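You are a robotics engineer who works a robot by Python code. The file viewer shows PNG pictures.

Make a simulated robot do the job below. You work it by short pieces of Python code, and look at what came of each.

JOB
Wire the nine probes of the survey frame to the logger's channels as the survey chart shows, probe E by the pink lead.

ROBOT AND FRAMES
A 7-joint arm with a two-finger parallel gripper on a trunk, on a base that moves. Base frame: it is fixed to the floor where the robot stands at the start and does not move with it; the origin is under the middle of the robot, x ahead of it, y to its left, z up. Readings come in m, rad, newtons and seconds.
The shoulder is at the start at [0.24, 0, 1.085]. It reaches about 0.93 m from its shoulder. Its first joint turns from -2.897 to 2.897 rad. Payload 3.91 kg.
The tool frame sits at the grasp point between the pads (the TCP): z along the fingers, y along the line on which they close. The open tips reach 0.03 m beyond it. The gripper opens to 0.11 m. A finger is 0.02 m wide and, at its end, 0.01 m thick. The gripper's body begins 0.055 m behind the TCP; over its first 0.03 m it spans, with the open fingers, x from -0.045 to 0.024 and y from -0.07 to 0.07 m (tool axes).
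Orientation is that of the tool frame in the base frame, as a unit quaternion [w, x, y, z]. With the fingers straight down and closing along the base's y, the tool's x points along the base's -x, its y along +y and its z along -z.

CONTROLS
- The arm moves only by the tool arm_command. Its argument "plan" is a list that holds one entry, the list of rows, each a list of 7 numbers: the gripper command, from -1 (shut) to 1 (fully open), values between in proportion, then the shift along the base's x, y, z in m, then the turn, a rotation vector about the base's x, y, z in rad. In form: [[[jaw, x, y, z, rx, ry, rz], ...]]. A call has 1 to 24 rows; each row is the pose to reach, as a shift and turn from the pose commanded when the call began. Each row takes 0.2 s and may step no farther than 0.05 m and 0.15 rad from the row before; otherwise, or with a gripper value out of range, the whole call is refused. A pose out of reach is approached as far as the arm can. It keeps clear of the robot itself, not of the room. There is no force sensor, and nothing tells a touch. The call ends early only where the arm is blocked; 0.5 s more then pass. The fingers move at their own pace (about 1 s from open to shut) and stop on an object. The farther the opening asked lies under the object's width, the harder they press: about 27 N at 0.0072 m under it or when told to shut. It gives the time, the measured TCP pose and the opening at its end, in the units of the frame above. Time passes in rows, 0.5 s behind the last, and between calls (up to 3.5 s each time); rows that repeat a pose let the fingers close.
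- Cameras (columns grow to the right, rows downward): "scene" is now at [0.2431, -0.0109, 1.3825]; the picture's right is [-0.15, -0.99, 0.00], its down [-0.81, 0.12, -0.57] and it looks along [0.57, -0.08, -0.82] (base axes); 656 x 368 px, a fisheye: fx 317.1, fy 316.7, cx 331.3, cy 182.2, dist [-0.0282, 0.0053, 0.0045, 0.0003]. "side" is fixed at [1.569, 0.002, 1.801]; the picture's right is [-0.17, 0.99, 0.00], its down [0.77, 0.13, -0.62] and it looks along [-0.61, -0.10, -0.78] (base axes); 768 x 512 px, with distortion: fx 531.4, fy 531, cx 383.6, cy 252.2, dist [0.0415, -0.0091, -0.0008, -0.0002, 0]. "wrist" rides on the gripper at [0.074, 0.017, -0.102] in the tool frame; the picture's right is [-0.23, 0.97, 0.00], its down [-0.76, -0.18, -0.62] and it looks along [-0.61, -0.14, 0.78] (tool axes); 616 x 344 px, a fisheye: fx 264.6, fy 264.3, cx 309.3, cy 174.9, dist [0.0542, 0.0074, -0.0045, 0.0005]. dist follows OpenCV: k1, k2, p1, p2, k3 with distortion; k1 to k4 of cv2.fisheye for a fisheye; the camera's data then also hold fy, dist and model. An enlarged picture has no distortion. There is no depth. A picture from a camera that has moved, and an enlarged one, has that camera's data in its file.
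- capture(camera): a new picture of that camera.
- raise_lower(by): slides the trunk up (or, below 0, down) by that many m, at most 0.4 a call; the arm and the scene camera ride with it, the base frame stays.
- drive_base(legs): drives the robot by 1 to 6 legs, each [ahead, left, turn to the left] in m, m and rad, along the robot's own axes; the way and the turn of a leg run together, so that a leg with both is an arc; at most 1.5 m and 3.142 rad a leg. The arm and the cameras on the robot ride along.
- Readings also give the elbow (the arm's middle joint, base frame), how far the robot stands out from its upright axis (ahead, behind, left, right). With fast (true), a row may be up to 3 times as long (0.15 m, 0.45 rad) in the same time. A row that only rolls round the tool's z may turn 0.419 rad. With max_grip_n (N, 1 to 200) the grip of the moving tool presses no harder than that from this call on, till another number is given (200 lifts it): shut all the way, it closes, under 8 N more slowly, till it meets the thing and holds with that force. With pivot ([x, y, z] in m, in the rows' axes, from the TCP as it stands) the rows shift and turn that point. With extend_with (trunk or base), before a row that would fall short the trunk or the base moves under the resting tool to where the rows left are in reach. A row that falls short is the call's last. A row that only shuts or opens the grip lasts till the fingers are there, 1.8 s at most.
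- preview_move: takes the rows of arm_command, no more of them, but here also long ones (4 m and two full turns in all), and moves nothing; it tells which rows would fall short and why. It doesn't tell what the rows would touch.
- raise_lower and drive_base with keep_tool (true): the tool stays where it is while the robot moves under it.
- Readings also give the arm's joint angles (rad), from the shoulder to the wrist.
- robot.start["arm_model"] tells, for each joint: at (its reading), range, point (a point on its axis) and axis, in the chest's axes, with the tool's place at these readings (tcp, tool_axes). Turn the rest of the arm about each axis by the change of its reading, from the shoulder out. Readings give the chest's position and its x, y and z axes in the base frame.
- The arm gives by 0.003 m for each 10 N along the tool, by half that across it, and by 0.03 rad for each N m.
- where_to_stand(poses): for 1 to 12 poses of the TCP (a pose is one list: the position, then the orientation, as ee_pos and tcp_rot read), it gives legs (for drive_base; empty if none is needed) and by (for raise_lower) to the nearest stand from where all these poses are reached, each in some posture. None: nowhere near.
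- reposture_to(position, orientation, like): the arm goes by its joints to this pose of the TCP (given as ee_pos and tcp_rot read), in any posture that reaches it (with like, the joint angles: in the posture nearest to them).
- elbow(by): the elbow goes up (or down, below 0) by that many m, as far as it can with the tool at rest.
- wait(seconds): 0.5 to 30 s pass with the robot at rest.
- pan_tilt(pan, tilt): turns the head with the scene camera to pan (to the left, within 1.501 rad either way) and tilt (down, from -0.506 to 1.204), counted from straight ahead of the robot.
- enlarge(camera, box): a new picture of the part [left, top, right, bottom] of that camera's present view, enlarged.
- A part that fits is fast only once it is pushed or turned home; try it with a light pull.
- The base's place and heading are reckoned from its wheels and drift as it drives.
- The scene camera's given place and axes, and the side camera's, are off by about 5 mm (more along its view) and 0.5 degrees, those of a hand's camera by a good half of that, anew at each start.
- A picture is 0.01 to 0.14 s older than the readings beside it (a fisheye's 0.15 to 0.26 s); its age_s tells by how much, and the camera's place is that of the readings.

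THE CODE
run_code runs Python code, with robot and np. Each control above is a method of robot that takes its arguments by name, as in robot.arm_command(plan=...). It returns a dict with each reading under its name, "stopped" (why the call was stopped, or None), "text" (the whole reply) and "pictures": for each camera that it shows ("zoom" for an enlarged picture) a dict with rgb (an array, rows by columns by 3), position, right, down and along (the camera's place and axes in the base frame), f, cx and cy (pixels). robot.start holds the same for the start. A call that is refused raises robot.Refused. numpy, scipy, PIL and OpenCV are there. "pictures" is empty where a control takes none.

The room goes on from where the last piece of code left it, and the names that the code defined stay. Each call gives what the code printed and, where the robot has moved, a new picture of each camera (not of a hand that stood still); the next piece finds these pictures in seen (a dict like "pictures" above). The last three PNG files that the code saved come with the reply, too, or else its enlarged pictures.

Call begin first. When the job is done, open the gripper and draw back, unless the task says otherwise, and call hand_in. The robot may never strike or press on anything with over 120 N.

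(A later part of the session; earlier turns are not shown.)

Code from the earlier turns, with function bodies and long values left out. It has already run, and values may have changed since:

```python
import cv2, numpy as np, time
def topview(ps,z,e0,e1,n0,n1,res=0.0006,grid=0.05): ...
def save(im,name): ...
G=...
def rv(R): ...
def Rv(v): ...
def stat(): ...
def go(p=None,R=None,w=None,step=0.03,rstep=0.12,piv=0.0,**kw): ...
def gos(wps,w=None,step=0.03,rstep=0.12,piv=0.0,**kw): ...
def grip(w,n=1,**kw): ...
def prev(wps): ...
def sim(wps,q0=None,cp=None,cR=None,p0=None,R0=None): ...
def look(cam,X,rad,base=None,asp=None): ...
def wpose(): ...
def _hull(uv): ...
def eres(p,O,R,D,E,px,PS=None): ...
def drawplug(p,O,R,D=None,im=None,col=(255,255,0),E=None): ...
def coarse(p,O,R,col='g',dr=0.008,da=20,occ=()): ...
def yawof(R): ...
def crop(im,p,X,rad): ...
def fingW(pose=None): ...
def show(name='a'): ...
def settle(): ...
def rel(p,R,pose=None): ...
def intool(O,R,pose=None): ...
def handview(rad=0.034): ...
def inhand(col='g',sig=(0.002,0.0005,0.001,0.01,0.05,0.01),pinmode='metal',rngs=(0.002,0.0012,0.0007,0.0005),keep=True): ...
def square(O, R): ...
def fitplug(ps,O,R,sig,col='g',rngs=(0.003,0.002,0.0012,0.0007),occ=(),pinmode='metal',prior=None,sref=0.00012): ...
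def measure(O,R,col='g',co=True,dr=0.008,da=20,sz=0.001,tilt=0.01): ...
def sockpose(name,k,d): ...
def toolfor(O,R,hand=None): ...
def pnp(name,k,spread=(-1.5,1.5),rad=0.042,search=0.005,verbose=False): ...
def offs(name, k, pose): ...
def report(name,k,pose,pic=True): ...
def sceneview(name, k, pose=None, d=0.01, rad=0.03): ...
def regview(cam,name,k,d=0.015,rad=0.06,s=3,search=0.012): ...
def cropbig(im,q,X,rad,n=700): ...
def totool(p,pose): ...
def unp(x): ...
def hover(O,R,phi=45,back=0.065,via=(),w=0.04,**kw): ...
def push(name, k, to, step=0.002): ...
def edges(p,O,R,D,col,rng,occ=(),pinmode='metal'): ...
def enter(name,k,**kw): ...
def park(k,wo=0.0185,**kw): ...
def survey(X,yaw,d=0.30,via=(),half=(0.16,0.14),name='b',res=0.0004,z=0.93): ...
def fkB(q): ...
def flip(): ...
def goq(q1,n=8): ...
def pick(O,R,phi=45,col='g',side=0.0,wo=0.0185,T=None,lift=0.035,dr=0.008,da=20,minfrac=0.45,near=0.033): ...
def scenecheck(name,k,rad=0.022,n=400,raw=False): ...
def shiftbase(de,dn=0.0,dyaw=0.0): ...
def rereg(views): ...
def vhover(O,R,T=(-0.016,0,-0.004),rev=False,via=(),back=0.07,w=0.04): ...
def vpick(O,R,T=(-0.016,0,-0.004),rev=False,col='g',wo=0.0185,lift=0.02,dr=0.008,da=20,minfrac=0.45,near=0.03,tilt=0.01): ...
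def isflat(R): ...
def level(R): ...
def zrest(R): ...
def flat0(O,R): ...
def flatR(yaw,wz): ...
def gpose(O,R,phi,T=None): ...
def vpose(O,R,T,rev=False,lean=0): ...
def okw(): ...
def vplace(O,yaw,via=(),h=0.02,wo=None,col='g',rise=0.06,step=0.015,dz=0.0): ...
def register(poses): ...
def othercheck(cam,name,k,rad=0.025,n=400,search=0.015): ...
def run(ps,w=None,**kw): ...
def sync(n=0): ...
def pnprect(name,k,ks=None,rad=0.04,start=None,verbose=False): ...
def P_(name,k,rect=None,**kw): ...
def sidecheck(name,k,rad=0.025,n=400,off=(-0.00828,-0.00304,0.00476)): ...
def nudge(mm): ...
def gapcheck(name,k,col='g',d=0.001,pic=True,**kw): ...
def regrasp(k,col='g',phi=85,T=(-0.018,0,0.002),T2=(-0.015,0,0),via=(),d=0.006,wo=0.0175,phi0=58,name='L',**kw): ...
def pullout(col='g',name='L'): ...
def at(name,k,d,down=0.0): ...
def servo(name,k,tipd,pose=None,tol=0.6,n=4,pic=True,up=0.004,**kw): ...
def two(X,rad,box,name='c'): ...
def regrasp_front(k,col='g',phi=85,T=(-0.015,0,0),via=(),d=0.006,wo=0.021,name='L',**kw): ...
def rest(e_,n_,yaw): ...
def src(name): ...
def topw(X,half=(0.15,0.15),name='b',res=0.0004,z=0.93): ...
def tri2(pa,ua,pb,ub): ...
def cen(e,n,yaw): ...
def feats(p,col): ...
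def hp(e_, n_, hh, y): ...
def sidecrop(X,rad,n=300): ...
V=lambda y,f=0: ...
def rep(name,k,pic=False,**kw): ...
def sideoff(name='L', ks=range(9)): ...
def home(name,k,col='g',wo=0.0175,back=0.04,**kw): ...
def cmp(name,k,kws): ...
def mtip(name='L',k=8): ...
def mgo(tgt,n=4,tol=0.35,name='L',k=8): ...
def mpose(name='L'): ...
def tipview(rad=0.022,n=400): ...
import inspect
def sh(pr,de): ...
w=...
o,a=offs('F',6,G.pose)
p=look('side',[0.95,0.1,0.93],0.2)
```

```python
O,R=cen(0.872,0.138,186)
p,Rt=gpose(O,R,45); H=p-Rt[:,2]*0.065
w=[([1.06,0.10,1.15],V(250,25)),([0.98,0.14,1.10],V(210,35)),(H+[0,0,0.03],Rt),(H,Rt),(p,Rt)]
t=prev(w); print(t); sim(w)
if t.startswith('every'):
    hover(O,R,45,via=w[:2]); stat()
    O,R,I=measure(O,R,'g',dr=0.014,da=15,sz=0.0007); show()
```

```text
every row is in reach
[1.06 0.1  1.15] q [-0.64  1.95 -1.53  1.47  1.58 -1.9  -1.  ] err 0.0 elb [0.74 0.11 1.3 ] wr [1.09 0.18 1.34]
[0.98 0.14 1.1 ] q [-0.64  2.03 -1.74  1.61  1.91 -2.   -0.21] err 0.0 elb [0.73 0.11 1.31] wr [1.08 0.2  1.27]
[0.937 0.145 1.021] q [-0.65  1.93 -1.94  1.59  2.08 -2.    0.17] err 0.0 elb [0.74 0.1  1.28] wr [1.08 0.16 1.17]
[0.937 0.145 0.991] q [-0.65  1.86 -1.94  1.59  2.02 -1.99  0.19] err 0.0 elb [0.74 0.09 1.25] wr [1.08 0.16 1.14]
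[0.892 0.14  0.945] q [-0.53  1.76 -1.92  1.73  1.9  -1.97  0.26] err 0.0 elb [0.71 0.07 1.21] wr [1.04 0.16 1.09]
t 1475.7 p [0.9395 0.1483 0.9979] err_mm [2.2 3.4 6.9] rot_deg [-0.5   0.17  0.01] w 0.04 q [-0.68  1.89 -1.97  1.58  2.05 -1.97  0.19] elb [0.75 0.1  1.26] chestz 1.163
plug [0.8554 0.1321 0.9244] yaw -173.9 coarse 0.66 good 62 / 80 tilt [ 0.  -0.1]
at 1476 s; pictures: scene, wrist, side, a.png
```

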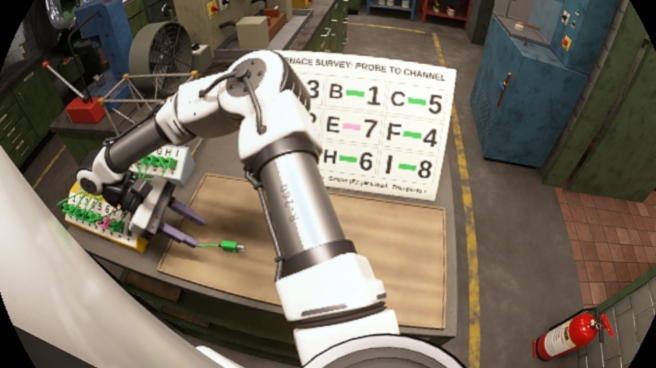

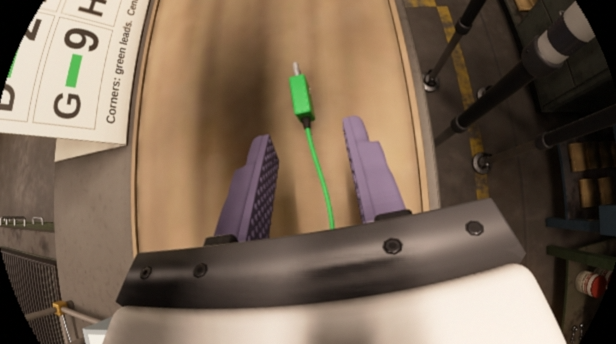

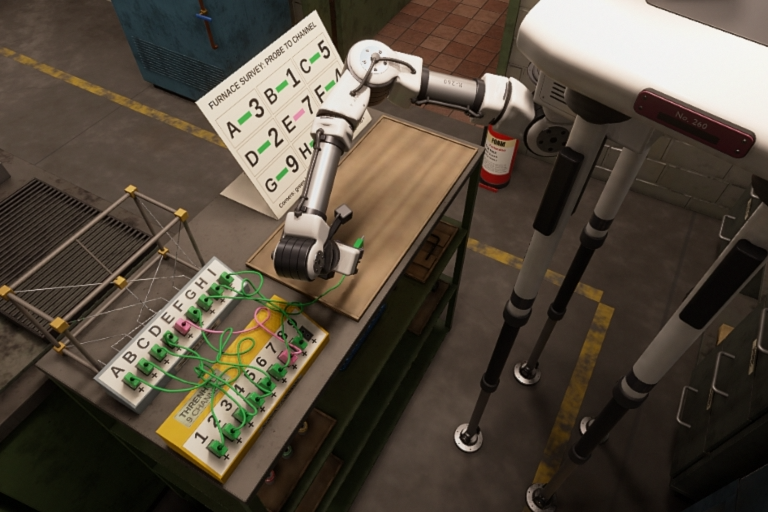

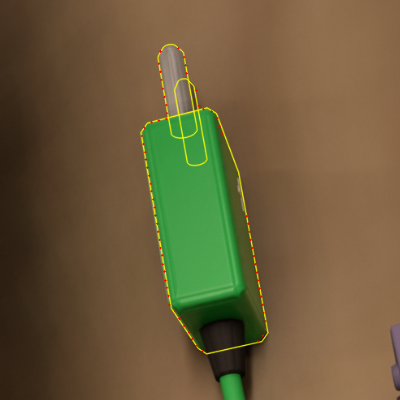

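```python
O,R=pick(O,R,45,'g'); G.ims=G.ims[-1:]
pA,RA=at('L',8,0.06,0.04); Rm=Rv(rv(RA@G.R.T)*0.5)@G.R; print(pA)
w=[([0.93,0.16,1.04],G.R),([0.99,0.21,1.08],Rm),([1.06,0.245,1.09],RA),([1.12,0.25,1.085],RA),(pA,RA)]
t=prev(w); print(t); sim(w)
if t.startswith('every'):
    gos(w[:3],step=0.015,rstep=0.09); settle(); sidecrop([1.08,0.15,1.0],0.2,400)
    gos(w[3:],step=0.012); settle(); stat(); sidecrop([1.08,0.15,1.0],0.2,400)
show()
```

```text
plug [0.8554 0.1321 0.9243] yaw -173.9 coarse 0.66 good 58 / 80 tilt [ 0.  -0.1]
plug [0.8556 0.132  0.9229] yaw -173.8 coarse 0.73 good 50 / 63 tilt [-0.3 -0. ]
t 1480.5 p [0.8918 0.1355 0.9466] err_mm [2.1 1.6 5.2] rot_deg [-0.33  0.52 -0.05] w 0.0191 q [-0.57  1.85 -2.03  1.71  1.97 -1.87  0.2 ] elb [0.72 0.08 1.25] chestz 1.165
plug [0.8545 0.1323 0.9225] yaw -174.0 coarse 0.78 good 47 / 50 tilt [-0.3 -0. ]
before grip [10.5061  1.4954 40.9381]
in hand [10.6077 -0.0853 40.844 ] phi 44.4 d [ 0.01  0.05 -0.01 -0.11 -0.52  0.13] sd [0.3  0.1  0.67 0.24 0.62 0.19] good 29 / 31 w 0.0116
[1.1108 0.2346 1.0279]
every row is in reach
[0.93 0.16 1.04] q [-0.65  1.99 -1.94  1.64  2.14 -1.97  0.18] err 0.0 elb [0.74 0.11 1.3 ] wr [1.07 0.17 1.19]
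[0.99 0.21 1.08] q [-0.57  1.86 -1.54  1.74  1.97 -1.86 -0.37] err 0.0 elb [0.72 0.09 1.27] wr [1.05 0.22 1.27]
[1.06  0.245 1.09 ] q [-0.59  1.63 -1.31  1.66  1.9  -1.7  -1.07] err 0.0 elb [0.73 0.08 1.2 ] wr [1.06 0.19 1.29]
[1.12  0.25  1.085] q [-0.75  1.64 -1.35  1.44  1.87 -1.69 -1.14] err 0.0 elb [0.78 0.1  1.2 ] wr [1.12 0.19 1.28]
[1.111 0.235 1.028] q [-0.7   1.56 -1.41  1.49  1.81 -1.63 -1.18] err 0.0 elb [0.76 0.09 1.17] wr [1.11 0.18 1.23]
t 1492.8 p [1.1119 0.2358 1.0348] err_mm [1.1 1.2 6.9] rot_deg [-0.43 -0.39 -0.65] w 0.0116 q [-0.69  1.64 -1.46  1.5   1.87 -1.58 -1.17] elb [0.76 0.09 1.19] chestz 1.16
at 1493 s; pictures: scene, wrist, side, a.png
```

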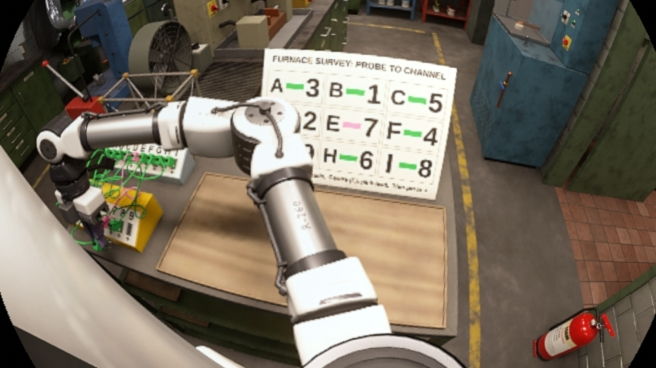

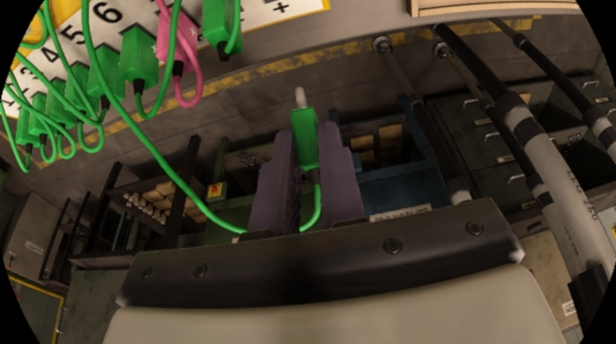

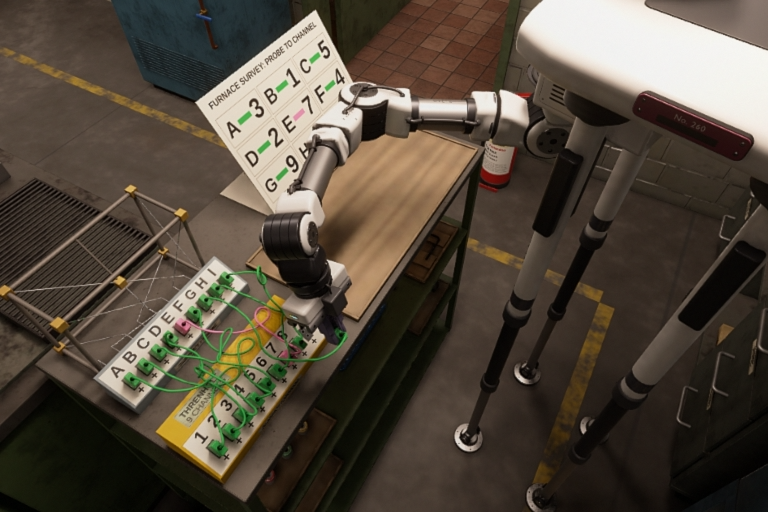

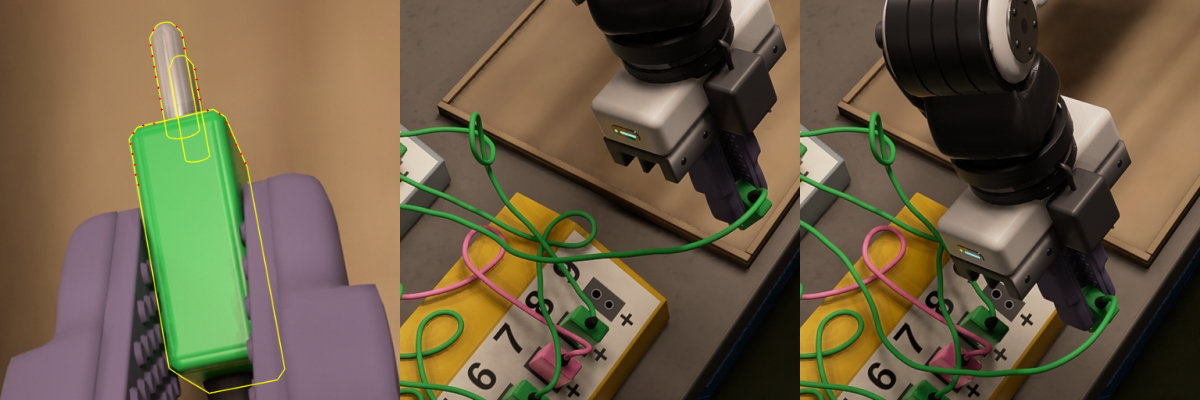

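```python
gos([sh(at('L',8,0.032,0.025),-0.004),sh(at('L',8,0.024,0.003),-0.002)],step=0.008); settle()
cmp('L',8,[dict(rect=[6,7,8]),dict(rect=[7,8]),dict(rect=[8]),dict(spread=(0,))])
inhand('g',sig=(0.0005,0.00015,0.0005,0.005,0.008,0.005))
servo('L',8,0.003,None,rect=[6,7,8],up=0.003); stat()
cmp('L',8,[dict(rect=[6,7,8]),dict(rect=[7,8]),dict(rect=[8])]); P_('L',8,rect=[6,7,8])
try: sidecheck('L',8,off=G.soff)
except Exception as ex: print(ex)
show()
```

```text
{'rect': [6, 7, 8]} tip [-1.57  8.19  6.83] n 35 sd [0.19 0.08 0.34]
{'rect': [7, 8]} tip [-1.65  7.46  6.55] n 28 sd [0.18 0.19 0.46]
{'rect': [8]} tip [-1.98  6.25  5.84] n 25 sd [0.19 0.21 0.57]
pnp: only 0 holes
pnp: only 0 holes
{'spread': (0,)} no holes
in hand [10.7127 -0.0609 40.5417] phi 44.3 d [-0.14  0.01  0.27 -0.1  -0.08 -0.11] sd [0.16 0.08 0.37 0.25 0.44 0.25] good 15 / 32 w 0.0116
tip [-0.17 -6.52  3.35] ang [ 0.5 -0.3 -0.6] holes 58 rms 0.04 sd [0.06 0.04 0.19]
tip [-0.72 -2.78  2.9 ] ang [ 0.4 -0.3 -0.6] holes 63 rms 0.04 sd [0.06 0.04 0.19]
tip [-0.23  4.16  2.59] ang [ 0.3  0.1 -0.3] holes 37 rms 0.06 sd [0.13 0.06 0.33]
tip [ 0.22 -3.33  2.89] ang [ 0.5 -0.3 -0.7] holes 63 rms 0.03 sd [0.06 0.04 0.2 ]
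tip [ 0.22 -3.33  2.89] ang [ 0.5 -0.3 -0.7] holes 63 rms 0.03 sd [0.06 0.04 0.2 ]
t 1500.6 p [1.1102 0.1811 1.0093] err_mm [2.5 1.3 6.3] rot_deg [-0.52 -0.33 -0.64] w 0.0116 q [-0.65  1.59 -1.48  1.4   1.83 -1.59 -1.31] elb [0.75 0.08 1.18] chestz 1.167
{'rect': [6, 7, 8]} tip [-2.29  1.17  6.74] n 63 sd [0.06 0.04 0.2 ]
{'rect': [7, 8]} tip [-2.25  6.79  6.29] n 30 sd [0.16 0.13 0.41]
{'rect': [8]} tip [-2.49  6.47  5.48] n 22 sd [0.2  0.15 0.55]
at 1501 s; pictures: scene, wrist, side, a.png
```

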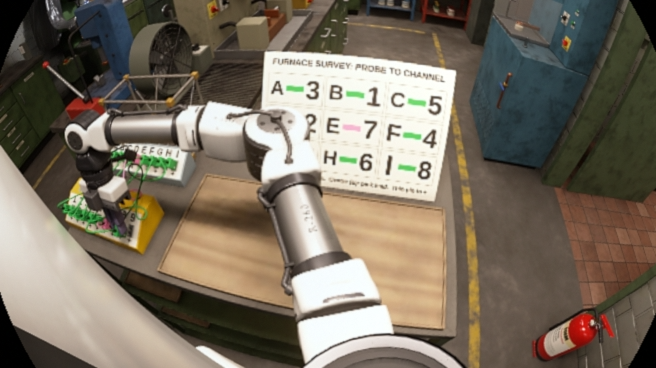

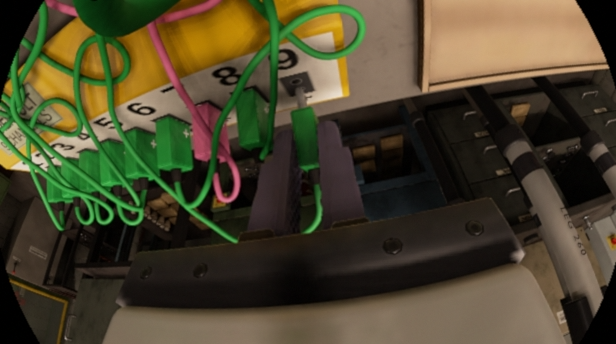

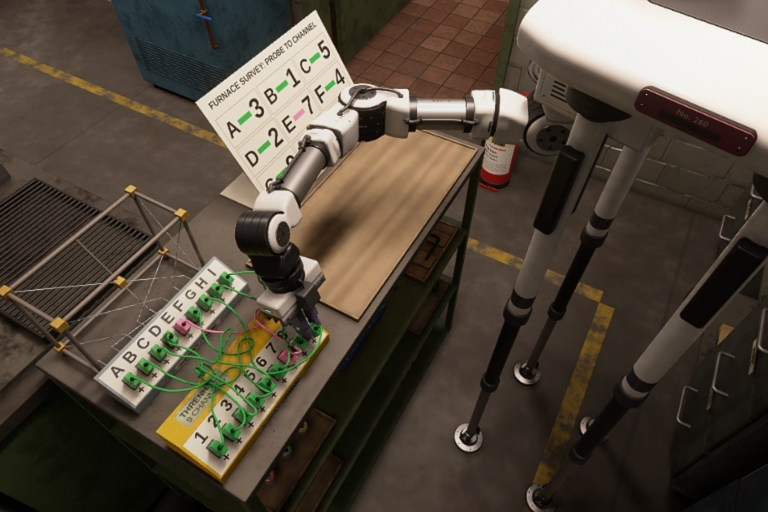

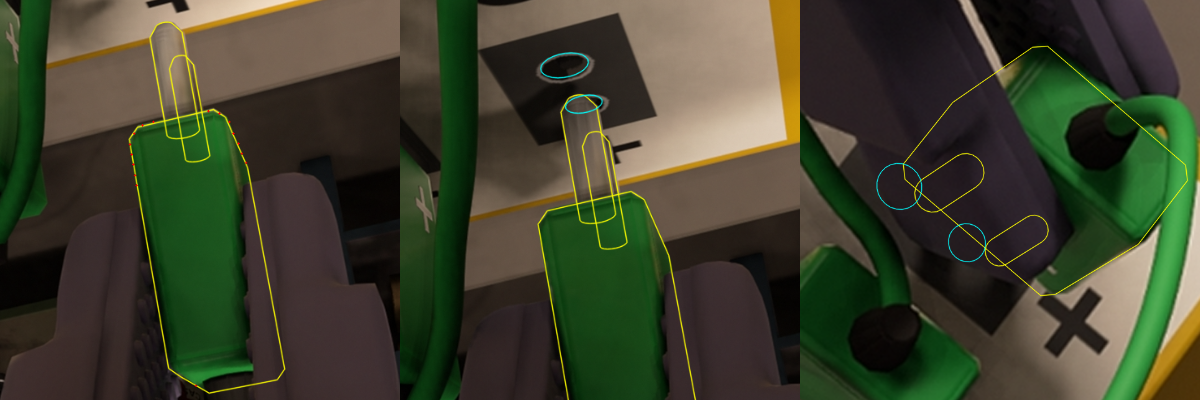

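```python
_pnprect0=pnprect; _wpose0=wpose
def pnprect(name,k,ks=None,**kw):
    global wpose
    U=G.pan[name][1][:,1]; Nn=G.pan[name][1][:,2]; best=None; p0=_wpose0()
    try:
        for du,dn in ((0,0),(-0.002,0.0),(0.002,0),(-0.0015,0.002),(-0.004,0)):
            wpose=(lambda du=du,dn=dn:(p0[0]+U*du+Nn*dn,p0[1]))
            ps=_pnprect0(name,k,ks,**kw)
            if ps is not None and (best is None or G.pn['n']>best[1]['n']): best=(ps,dict(G.pn))
    finally: wpose=_wpose0
    if best is None: return None
    G.pn=best[1]; return best[0]
cmp('L',8,[dict(rect=[6,7,8]),dict(rect=[7,8]),dict(rect=[8])])
servo('L',8,0.003,None,rect=[6,7,8],up=0.003); stat()
cmp('L',8,[dict(rect=[6,7,8]),dict(rect=[7,8]),dict(rect=[8])]); P_('L',8,rect=[6,7,8])
sidecheck('L',8,off=G.soff)
show()
```

```text
{'rect': [6, 7, 8]} tip [-2.29  1.19  6.74] n 63 sd [0.06 0.04 0.2 ]
{'rect': [7, 8]} tip [-2.34  0.74  6.5 ] n 53 sd [0.08 0.06 0.25]
{'rect': [8]} tip [-2.52 -0.32  5.92] n 36 sd [0.12 0.13 0.39]
tip [-0.41 -0.67  2.62] ang [-0.1  0.1  0.3] holes 66 rms 0.05 sd [0.07 0.04 0.19]
tip [0.45 1.   3.08] ang [-0.1  0.2  0.2] holes 70 rms 0.03 sd [0.07 0.04 0.18]
tip [ 0.58 -0.1   2.31] ang [-0.1  0.1  0.3] holes 68 rms 0.05 sd [0.07 0.04 0.19]
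tip [ 0.58 -0.1   2.31] ang [-0.1  0.1  0.3] holes 68 rms 0.05 sd [0.07 0.04 0.19]
t 1504.3 p [1.1089 0.1778 1.01  ] err_mm [1. 1. 5.] rot_deg [-0.34 -0.32 -0.19] w 0.0116 q [-0.65  1.58 -1.48  1.39  1.83 -1.6  -1.34] elb [0.75 0.08 1.17] chestz 1.167
{'rect': [6, 7, 8]} tip [-1.6   1.29  5.77] n 68 sd [0.07 0.04 0.19]
{'rect': [7, 8]} tip [-1.65  0.91  5.56] n 54 sd [0.08 0.06 0.24]
{'rect': [8]} tip [-1.72 -0.09  5.08] n 35 sd [0.13 0.12 0.4 ]
at 1504 s; pictures: scene, wrist, side, a.png
```

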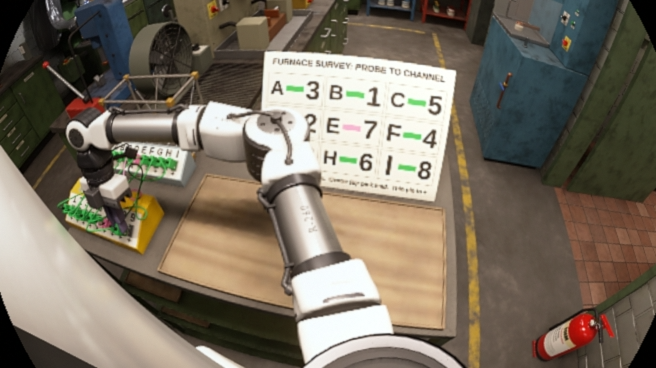

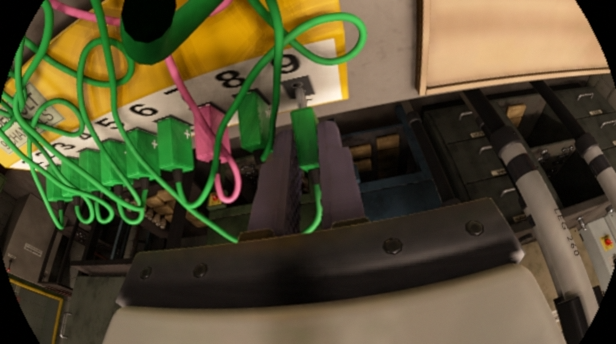

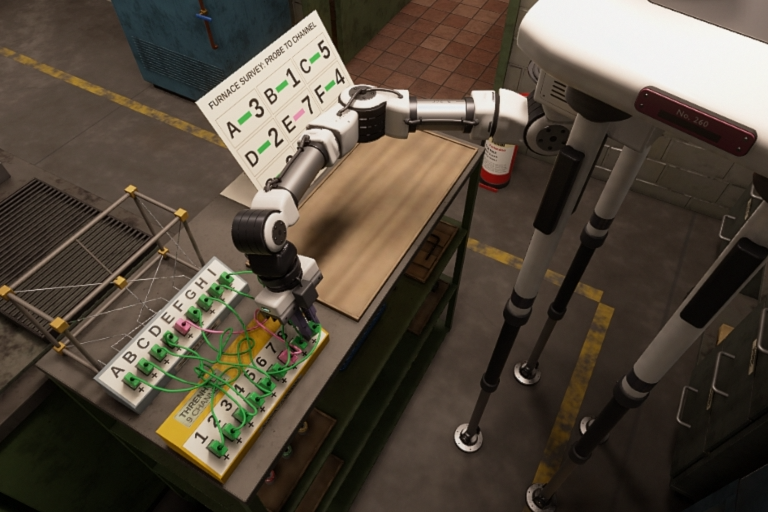

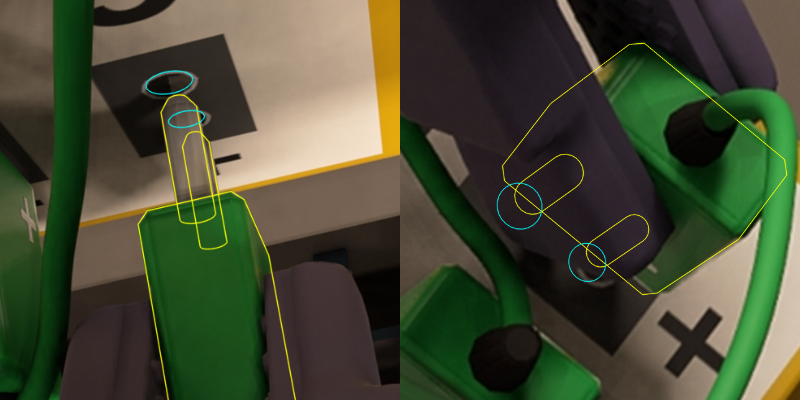

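```python
home('L',8,'g',wo=0.017,rect=[6,7,8]); show()
```

```text
cmd 5.5 tip [ 0.23  0.27 -3.93] ang [-0.2  0.4  0.3] holes 33 rms 0.03 sd [0.15 0.13 0.43]
cmd 19.5 arm 0.00 tip [ -0.02  -0.35 -14.46] ang [-0.4  0.5  0.3] holes 46 rms 0.03 sd [0.09 0.04 0.19]
cmd 21.5 arm 0.62 tip [  0.06  -0.27 -14.85] ang [-0.5  0.3  0.3] holes 49 rms 0.03 sd [0.09 0.04 0.19]
t 1509.4 p [1.1094 0.1688 0.9964] err_mm [ 1.7  4.  12. ] rot_deg [-0.01 -0.27 -0.12] w 0.0116 q [-0.65  1.56 -1.49  1.37  1.82 -1.59 -1.38] elb [0.75 0.08 1.17] chestz 1.169
pull: arm 0.63 tip [  0.15  -0.27 -13.82] ang [-0.1  0.4  0.2] holes 49 rms 0.04 sd [0.09 0.04 0.19]
STOPPED None clock: 1511.9
ee_pos: [1.1011, -0.2211, 0.9969]
tcp_rot: [0.116, -0.565, 0.813, 0.076]
width: 0.0116
joint angles: [-0.648, 1.553, -1.487, 1.374, 1.808, -1.588, -1.37]
elbow: [0.729, -0.1775, 1.1665]
joints allow a turn about the tool's z of: [4.712, -1.571]
trunk travel left (down, up): [-0.685, -0.003]
robot x, y, heading: [0.829, 0.3753, -2.193]
stands out: [0.571, 0.34, 0.637, 0.34]
chest position: [0.7435, 0.2622, 1.1701]
chest axes: [[-0.5788, -0.8154, 0.0004], [0.8154, -0.5788, 0.0003], [0.0, 0.0005, 1.0]]
head pan, tilt: [0.45, 0.852]
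t 1511.9 p [1.1103 0.1688 0.9969] err_mm [ 2.7  4.  12.5] rot_deg [-0.21 -0.55 -0.16] w 0.0116 q [-0.65  1.55 -1.49  1.37  1.81 -1.59 -1.37] elb [0.75 0.08 1.17] chestz 1.17
Traceback (most recent call last):
  File "code231", line 1, in <module>
    home('L',8,'g',wo=0.017,rect=[6,7,8]); show()
    ~~~~^^^^^^^^^^^^^^^^^^^^^^^^^^^^^^^^^
  File "code158", line 15, in home
    go(G.ins-N*d,step=0.002); settle(); print('again: arm %.2f'%(G.mp@N*1e3-ms[-1]))
    ~~^^^^^^^^^^^^^^^^^^^^^^
RuntimeError: stopped
at 1512 s; pictures: scene, wrist, side, 4047_zoom.png, 4049_zoom.png, 4051_zoom.png
```

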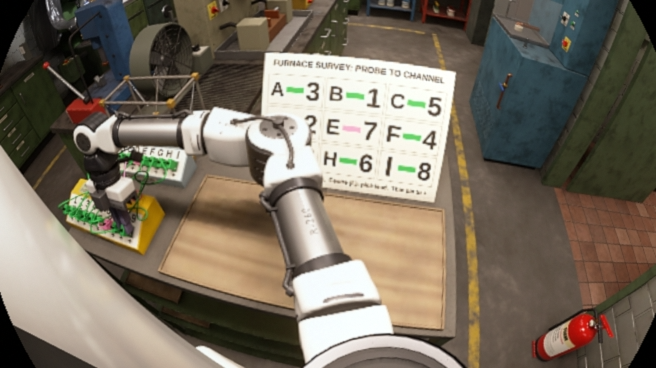

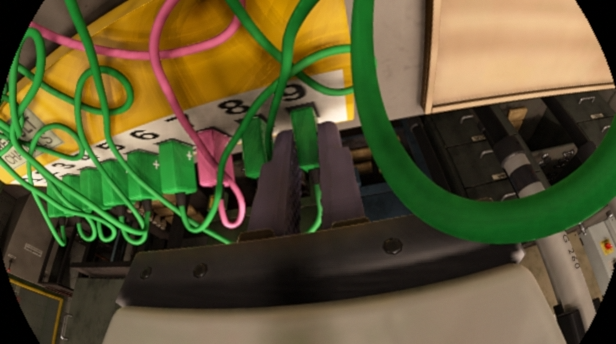

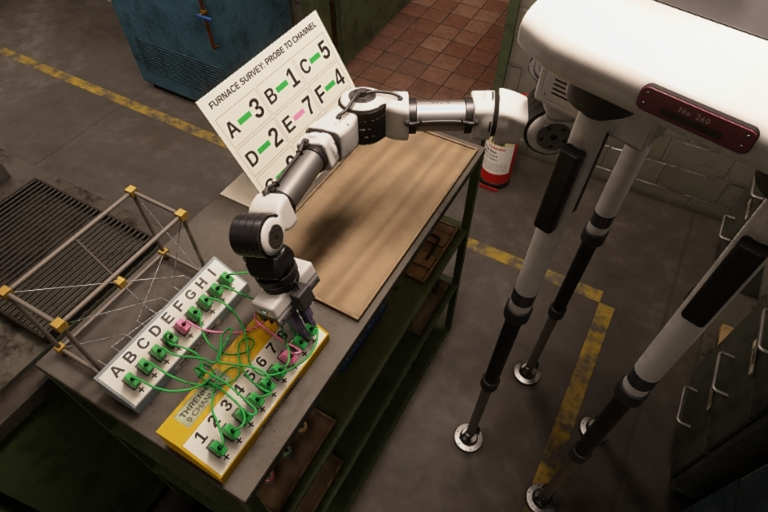

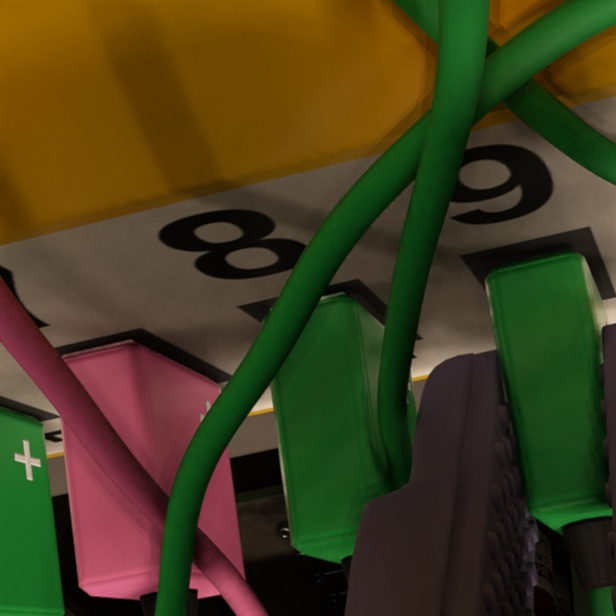

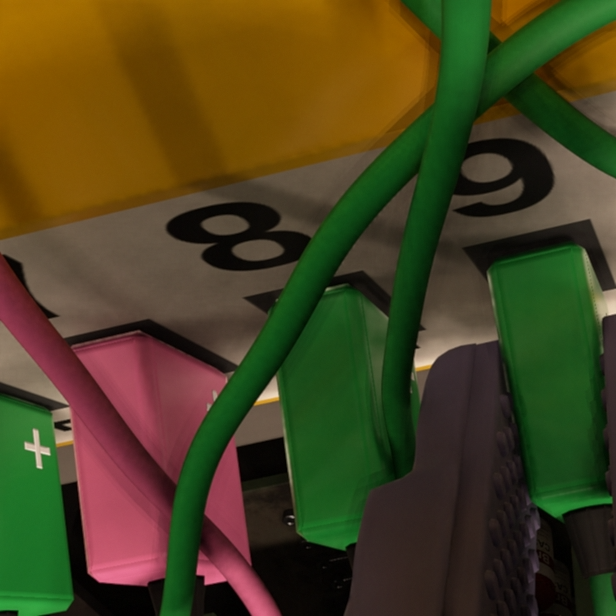

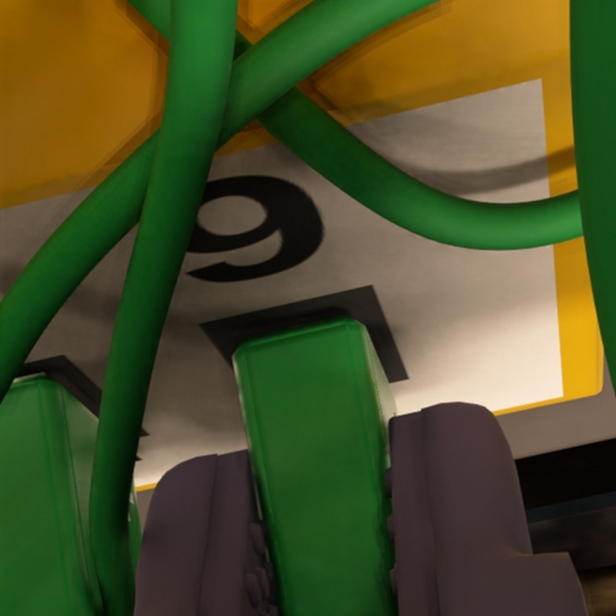

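```python
N=G.pan['L'][1][:,2]; G.ims=[]
print('cmd',(G.ins-G.p)@N*1e3); settle(); stat(); rep('L',8,True,rect=[6,7,8])
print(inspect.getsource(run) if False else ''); 
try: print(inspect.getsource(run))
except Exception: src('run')
show()
```

```text
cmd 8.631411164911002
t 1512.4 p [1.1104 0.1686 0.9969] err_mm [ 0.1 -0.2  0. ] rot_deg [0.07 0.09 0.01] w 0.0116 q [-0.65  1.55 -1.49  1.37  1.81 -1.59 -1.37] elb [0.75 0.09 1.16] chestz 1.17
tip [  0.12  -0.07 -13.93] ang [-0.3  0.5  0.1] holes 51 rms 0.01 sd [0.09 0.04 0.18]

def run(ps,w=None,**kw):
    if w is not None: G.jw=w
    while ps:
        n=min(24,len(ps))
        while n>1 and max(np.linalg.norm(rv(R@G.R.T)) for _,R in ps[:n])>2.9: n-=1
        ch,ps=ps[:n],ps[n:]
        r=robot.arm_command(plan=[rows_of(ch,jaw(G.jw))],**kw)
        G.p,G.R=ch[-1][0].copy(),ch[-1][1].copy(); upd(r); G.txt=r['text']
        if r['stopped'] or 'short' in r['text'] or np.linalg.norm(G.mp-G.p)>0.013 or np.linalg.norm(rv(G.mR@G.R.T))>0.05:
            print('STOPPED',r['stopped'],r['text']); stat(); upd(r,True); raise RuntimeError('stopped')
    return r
at 1512 s; pictures: scene, wrist, side, a.png
```

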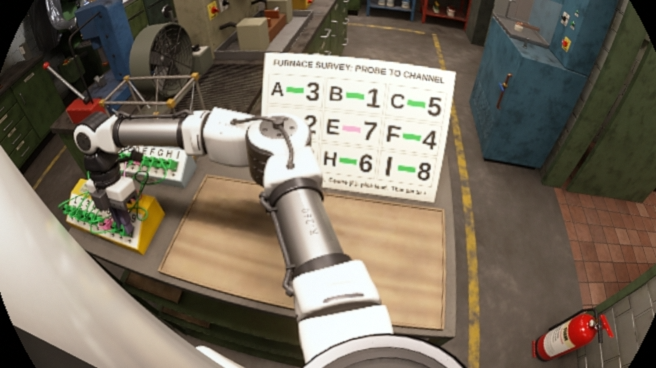

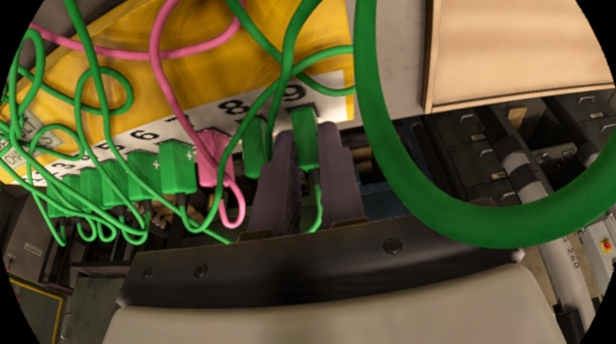

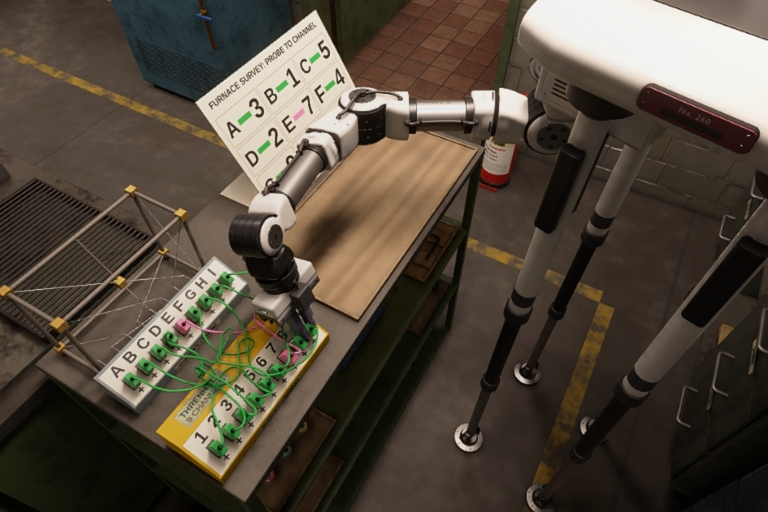

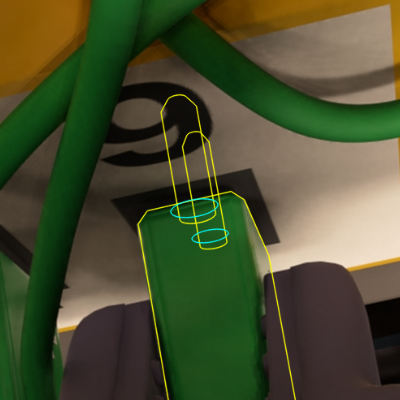

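```python
G.p=G.ins-N*0.0215; G.ims=[]
for kk in (8,7):
    gapcheck('L',kk,'g',0.0005,rect=[6,7,8])
cmp('L',8,[dict(rect=[6,7,8]),dict(rect=[5,6,7,8]),dict(rect=[7,8])])
inhand('g',sig=(0.0015,0.00015,0.0005,0.005,0.015,0.005),keep=False)
sidecrop(sockpose('L',8,0.005)[0]-G.soff,0.05,400); show()
```

```text
Traceback (most recent call last):
  File "code233", line 3, in <module>
    gapcheck('L',kk,'g',0.0005,rect=[6,7,8])
    ~~~~~~~~^^^^^^^^^^^^^^^^^^^^^^^^^^^^^^^^
RuntimeError: no holes
at 1512 s; pictures: 4073_zoom.png, 4075_zoom.png, 4077_zoom.png
```

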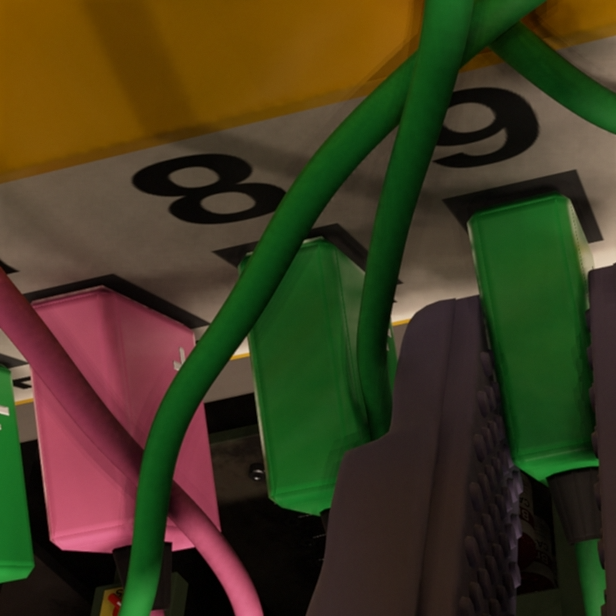

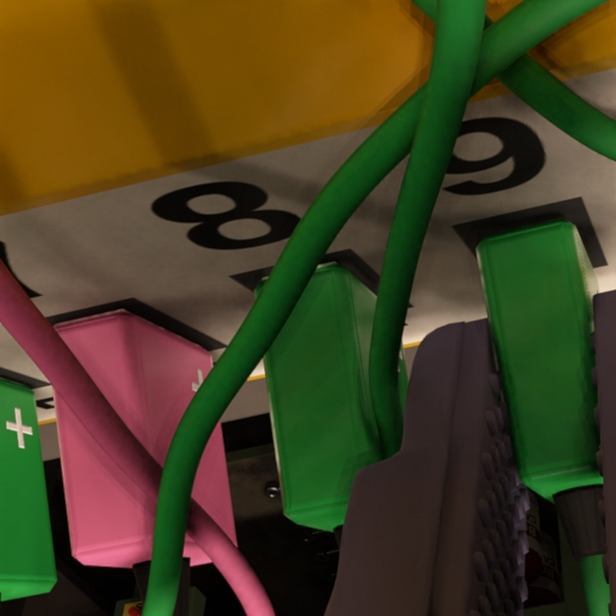

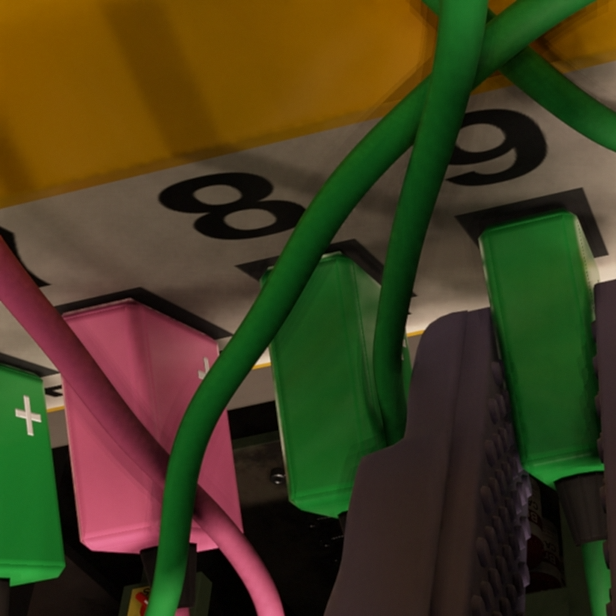

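```python
G.p=G.mp.copy(); G.base9=G.p+N*0.0215; G.ims=[]
for d in (0.023,0.0245):
    go(G.base9-N*d,step=0.0015); settle(); print(d,'arm %.2f'%((G.mp-G.base9)@N*1e3),end=' ')
    keep=G.p.copy(); G.p=G.mp.copy(); o=rep('L',8,True,rect=[6,7,8]); G.p=keep
    if o is not None and o[2]<-14.8: break
stat(); show()
```

```text
0.023 arm -21.70 tip [  0.06  -0.27 -14.9 ] ang [-0.4  0.5  0. ] holes 54 rms 0.02 sd [0.09 0.04 0.19]
t 1513.4 p [1.1101 0.1679 0.9971] err_mm [-0.3  0.   1.5] rot_deg [ 0.17  0.04 -0.09] w 0.0116 q [-0.65  1.55 -1.49  1.37  1.81 -1.59 -1.38] elb [0.75 0.08 1.16] chestz 1.17
at 1513 s; pictures: scene, wrist, side, a.png
```

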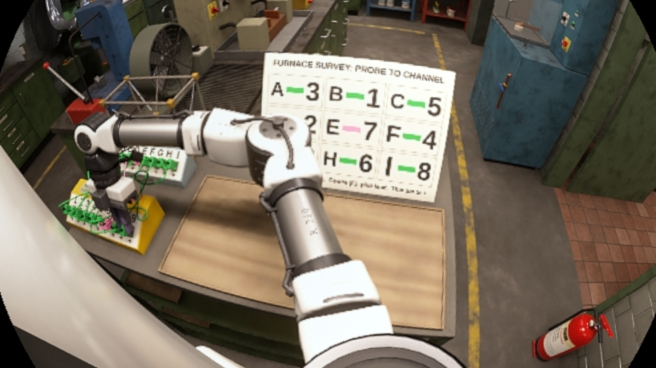

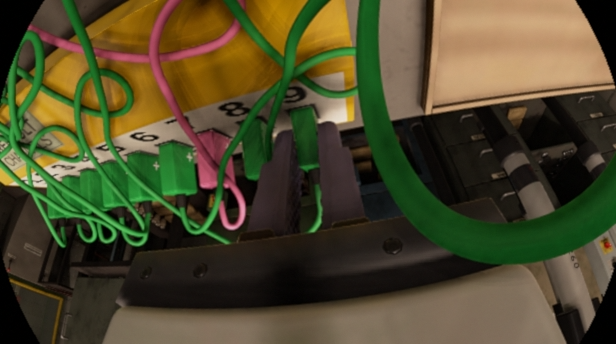

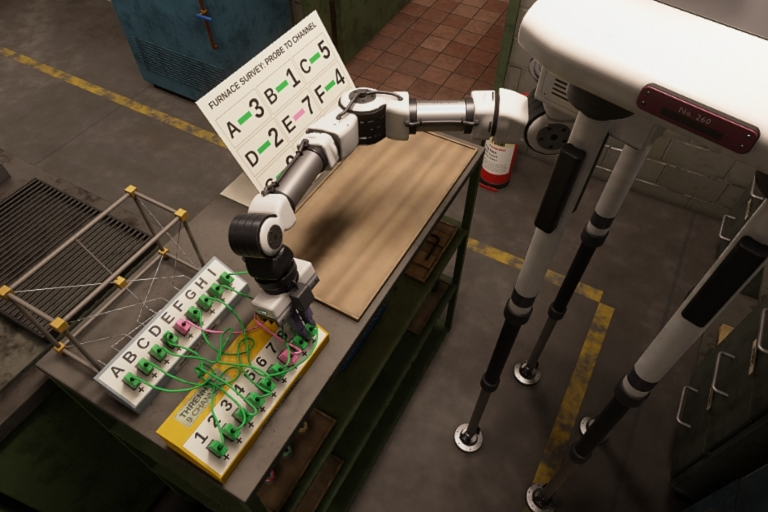

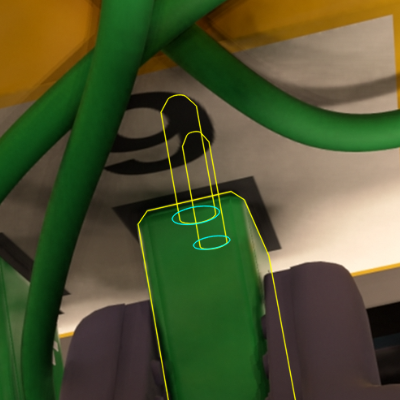

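```python
def rp(pic=False):
    keep=G.p.copy(); G.p=G.mp.copy(); o=rep('L',8,pic,rect=[6,7,8]); G.p=keep; return o
G.ims=[]
for d in (0.0245,0.026):
    go(G.base9-N*d,step=0.0015); settle(); print(d,'arm %.2f'%((G.mp-G.base9)@N*1e3),end=' '); o=rp()
o=rp(True)
for d in (0.0165,0.0145,0.0135):
    go(G.base9-N*d,step=0.003); settle(); print(d,'arm %.2f'%((G.mp-G.base9)@N*1e3),end=' '); o=rp()
    if o is not None and o[2]>-14.6: break
rp(True); stat(); show()
```

```text
0.0245 arm -21.74 tip [  0.06  -0.19 -14.96] ang [-0.5  0.4  0.1] holes 53 rms 0.02 sd [0.09 0.04 0.18]
0.026 arm -21.80 tip [ -0.07  -0.28 -15.08] ang [-0.5  0.3  0.1] holes 53 rms 0.03 sd [0.09 0.04 0.18]
tip [ -0.08  -0.3  -15.09] ang [-0.5  0.3  0.1] holes 53 rms 0.03 sd [0.09 0.04 0.18]
0.0165 arm -21.54 tip [  0.05  -0.28 -14.93] ang [-0.2  0.4  0. ] holes 52 rms 0.02 sd [0.09 0.04 0.18]
0.0145 arm -21.46 tip [  0.01  -0.32 -14.98] ang [-0.   0.3  0.1] holes 53 rms 0.03 sd [0.09 0.04 0.18]
0.0135 arm -21.63 tip [  0.11  -0.17 -13.92] ang [0.  0.2 0.1] holes 51 rms 0.04 sd [0.09 0.04 0.19]
tip [  0.03  -0.27 -14.02] ang [0.  0.2 0.1] holes 50 rms 0.03 sd [0.09 0.04 0.19]
t 1518.6 p [1.1104 0.1696 0.9962] err_mm [-0.1 -3.1 -7.6] rot_deg [-0.48  0.34 -0.02] w 0.0116 q [-0.65  1.55 -1.48  1.38  1.8  -1.59 -1.36] elb [0.75 0.08 1.16] chestz 1.17
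at 1519 s; pictures: scene, wrist, side, a.png
```

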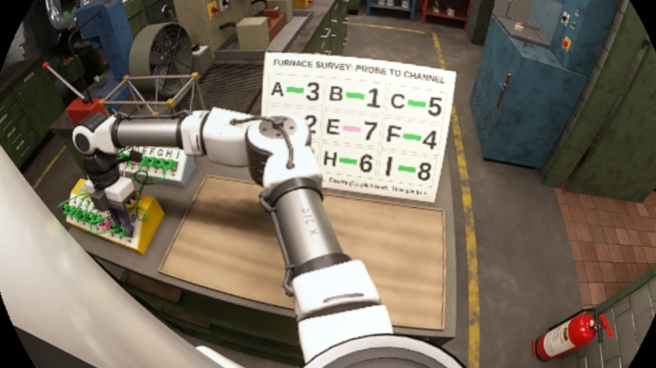

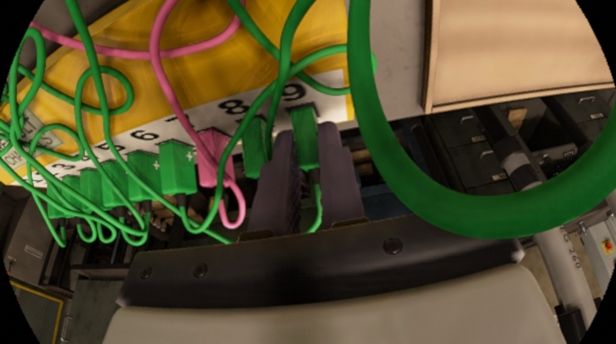

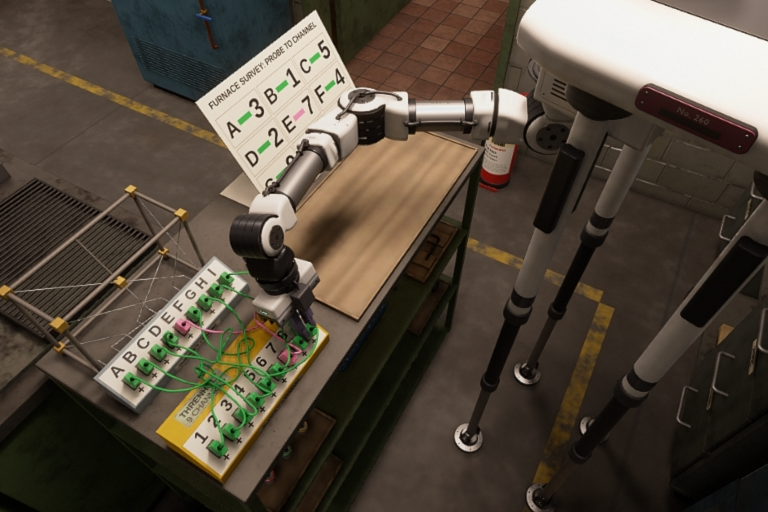

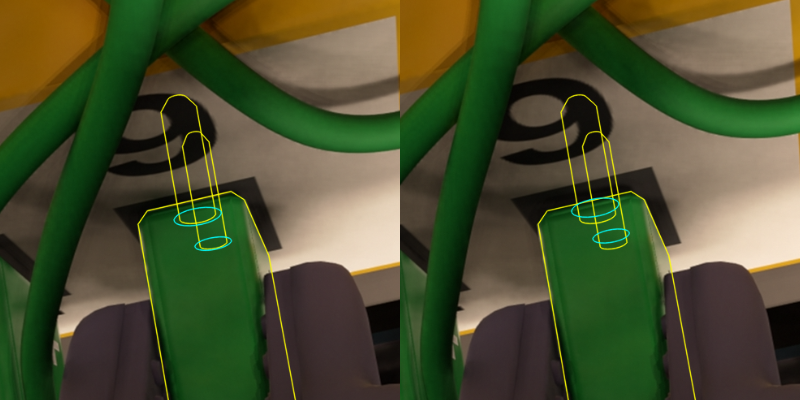

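```python
G.ims=[]
for d in (0.021,0.0235,0.025):
    go(G.base9-N*d,step=0.002); settle(); print(d,'arm %.2f'%((G.mp-G.base9)@N*1e3),end=' '); o=rp()
go(G.base9-N*0.0175,step=0.003); settle(); o=rp(True)
assert o[2]<-14.7
grip(0.017,2); settle(); rp(True); stat()
# back to ordinary bookkeeping (measured minus the usual offset)
G.p=G.mp-np.array([0.001,0.001,0.006])
go(G.p-G.R[:,2]*0.02,step=0.007); settle(); stat()
sidecrop([1.11,0.1,1.04],0.15,400); show()
```

```text
0.021 arm -21.89 tip [  0.05  -0.06 -13.97] ang [-0.3  0.5  0.1] holes 52 rms 0.03 sd [0.09 0.04 0.19]
0.0235 arm -22.47 tip [  0.01  -0.12 -14.97] ang [-0.4  0.5  0.1] holes 52 rms 0.03 sd [0.09 0.04 0.18]
0.025 arm -22.52 tip [  0.02  -0.15 -14.96] ang [-0.4  0.4  0.1] holes 53 rms 0.02 sd [0.09 0.04 0.19]
tip [  0.02  -0.34 -15.  ] ang [-0.1  0.4  0. ] holes 51 rms 0.03 sd [0.09 0.04 0.19]
tip [  1.    -1.72 -17.52] ang [-0.1  0.4  0. ] holes 50 rms 0.02 sd [0.1  0.04 0.22]
t 1525.6 p [1.1092 0.1682 0.9927] err_mm [-1.3 -2.4 -7.7] rot_deg [-0.26  0.05 -0.06] w 0.0168 q [-0.64  1.55 -1.5   1.38  1.81 -1.58 -1.37] elb [0.75 0.08 1.17] chestz 1.17
t 1527.2 p [1.1099 0.1633 1.0123] err_mm [1.9 1.6 6.4] rot_deg [-0.26  0.05 -0.06] w 0.0168 q [-0.65  1.57 -1.47  1.36  1.82 -1.61 -1.38] elb [0.75 0.08 1.17] chestz 1.17
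at 1527 s; pictures: scene, wrist, side, a.png
```

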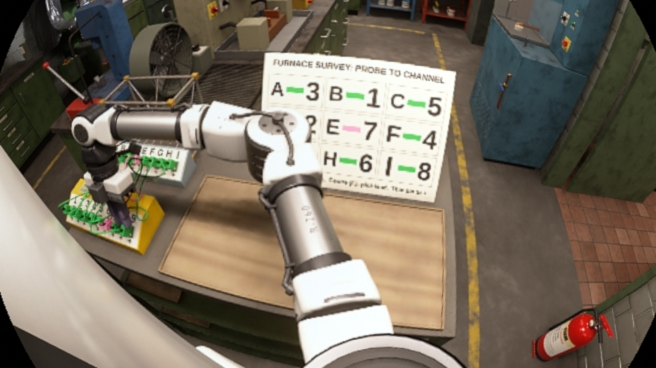

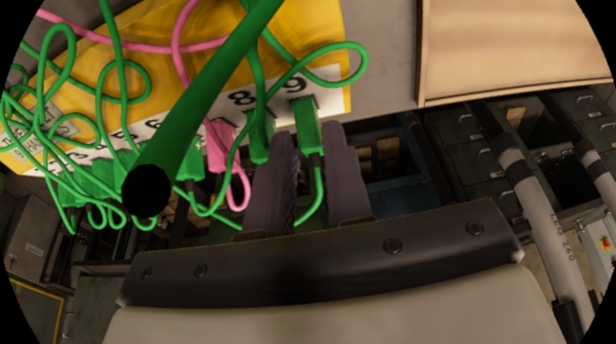

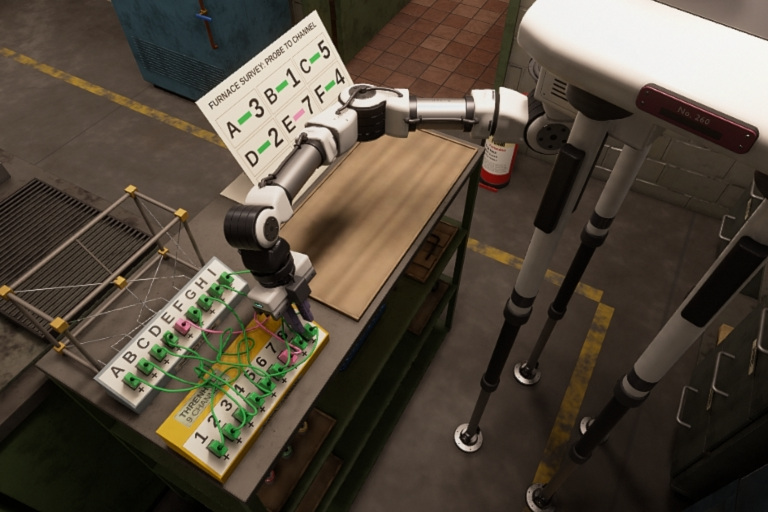

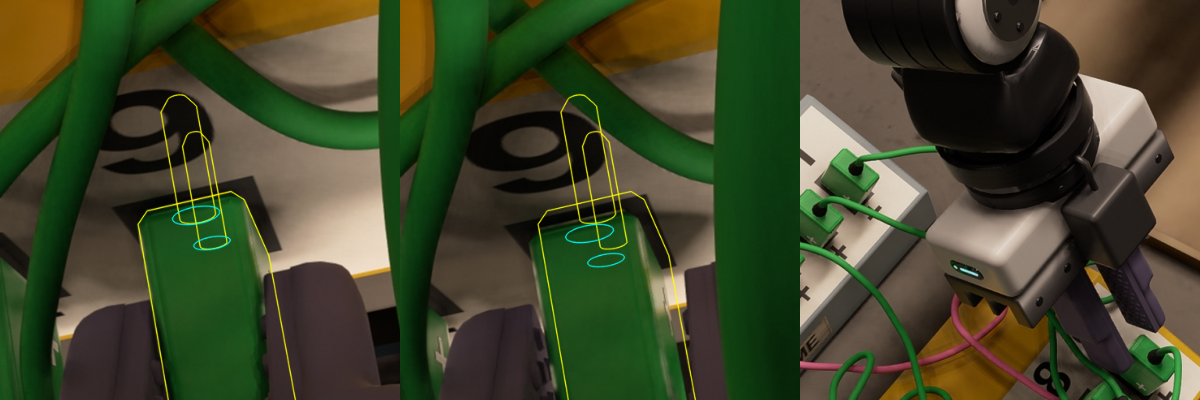

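```python
cpos=G.p+G.R@np.array([0.074,0.017,-0.102]); print(cpos)
G.ims=[cv2.resize(look('scene',cpos+[0,0,-0.04],0.1,asp=1)['rgb'],(600,600))]
go(G.p+[0,0.004,0.02],step=0.007); settle()
G.ims.append(cv2.resize(look('scene',cpos+[0,0,-0.04],0.1,asp=1)['rgb'],(600,600))); show()
```

```text
[1.0896 0.0627 1.0836]
at 1529 s; pictures: scene, wrist, side, a.png
```

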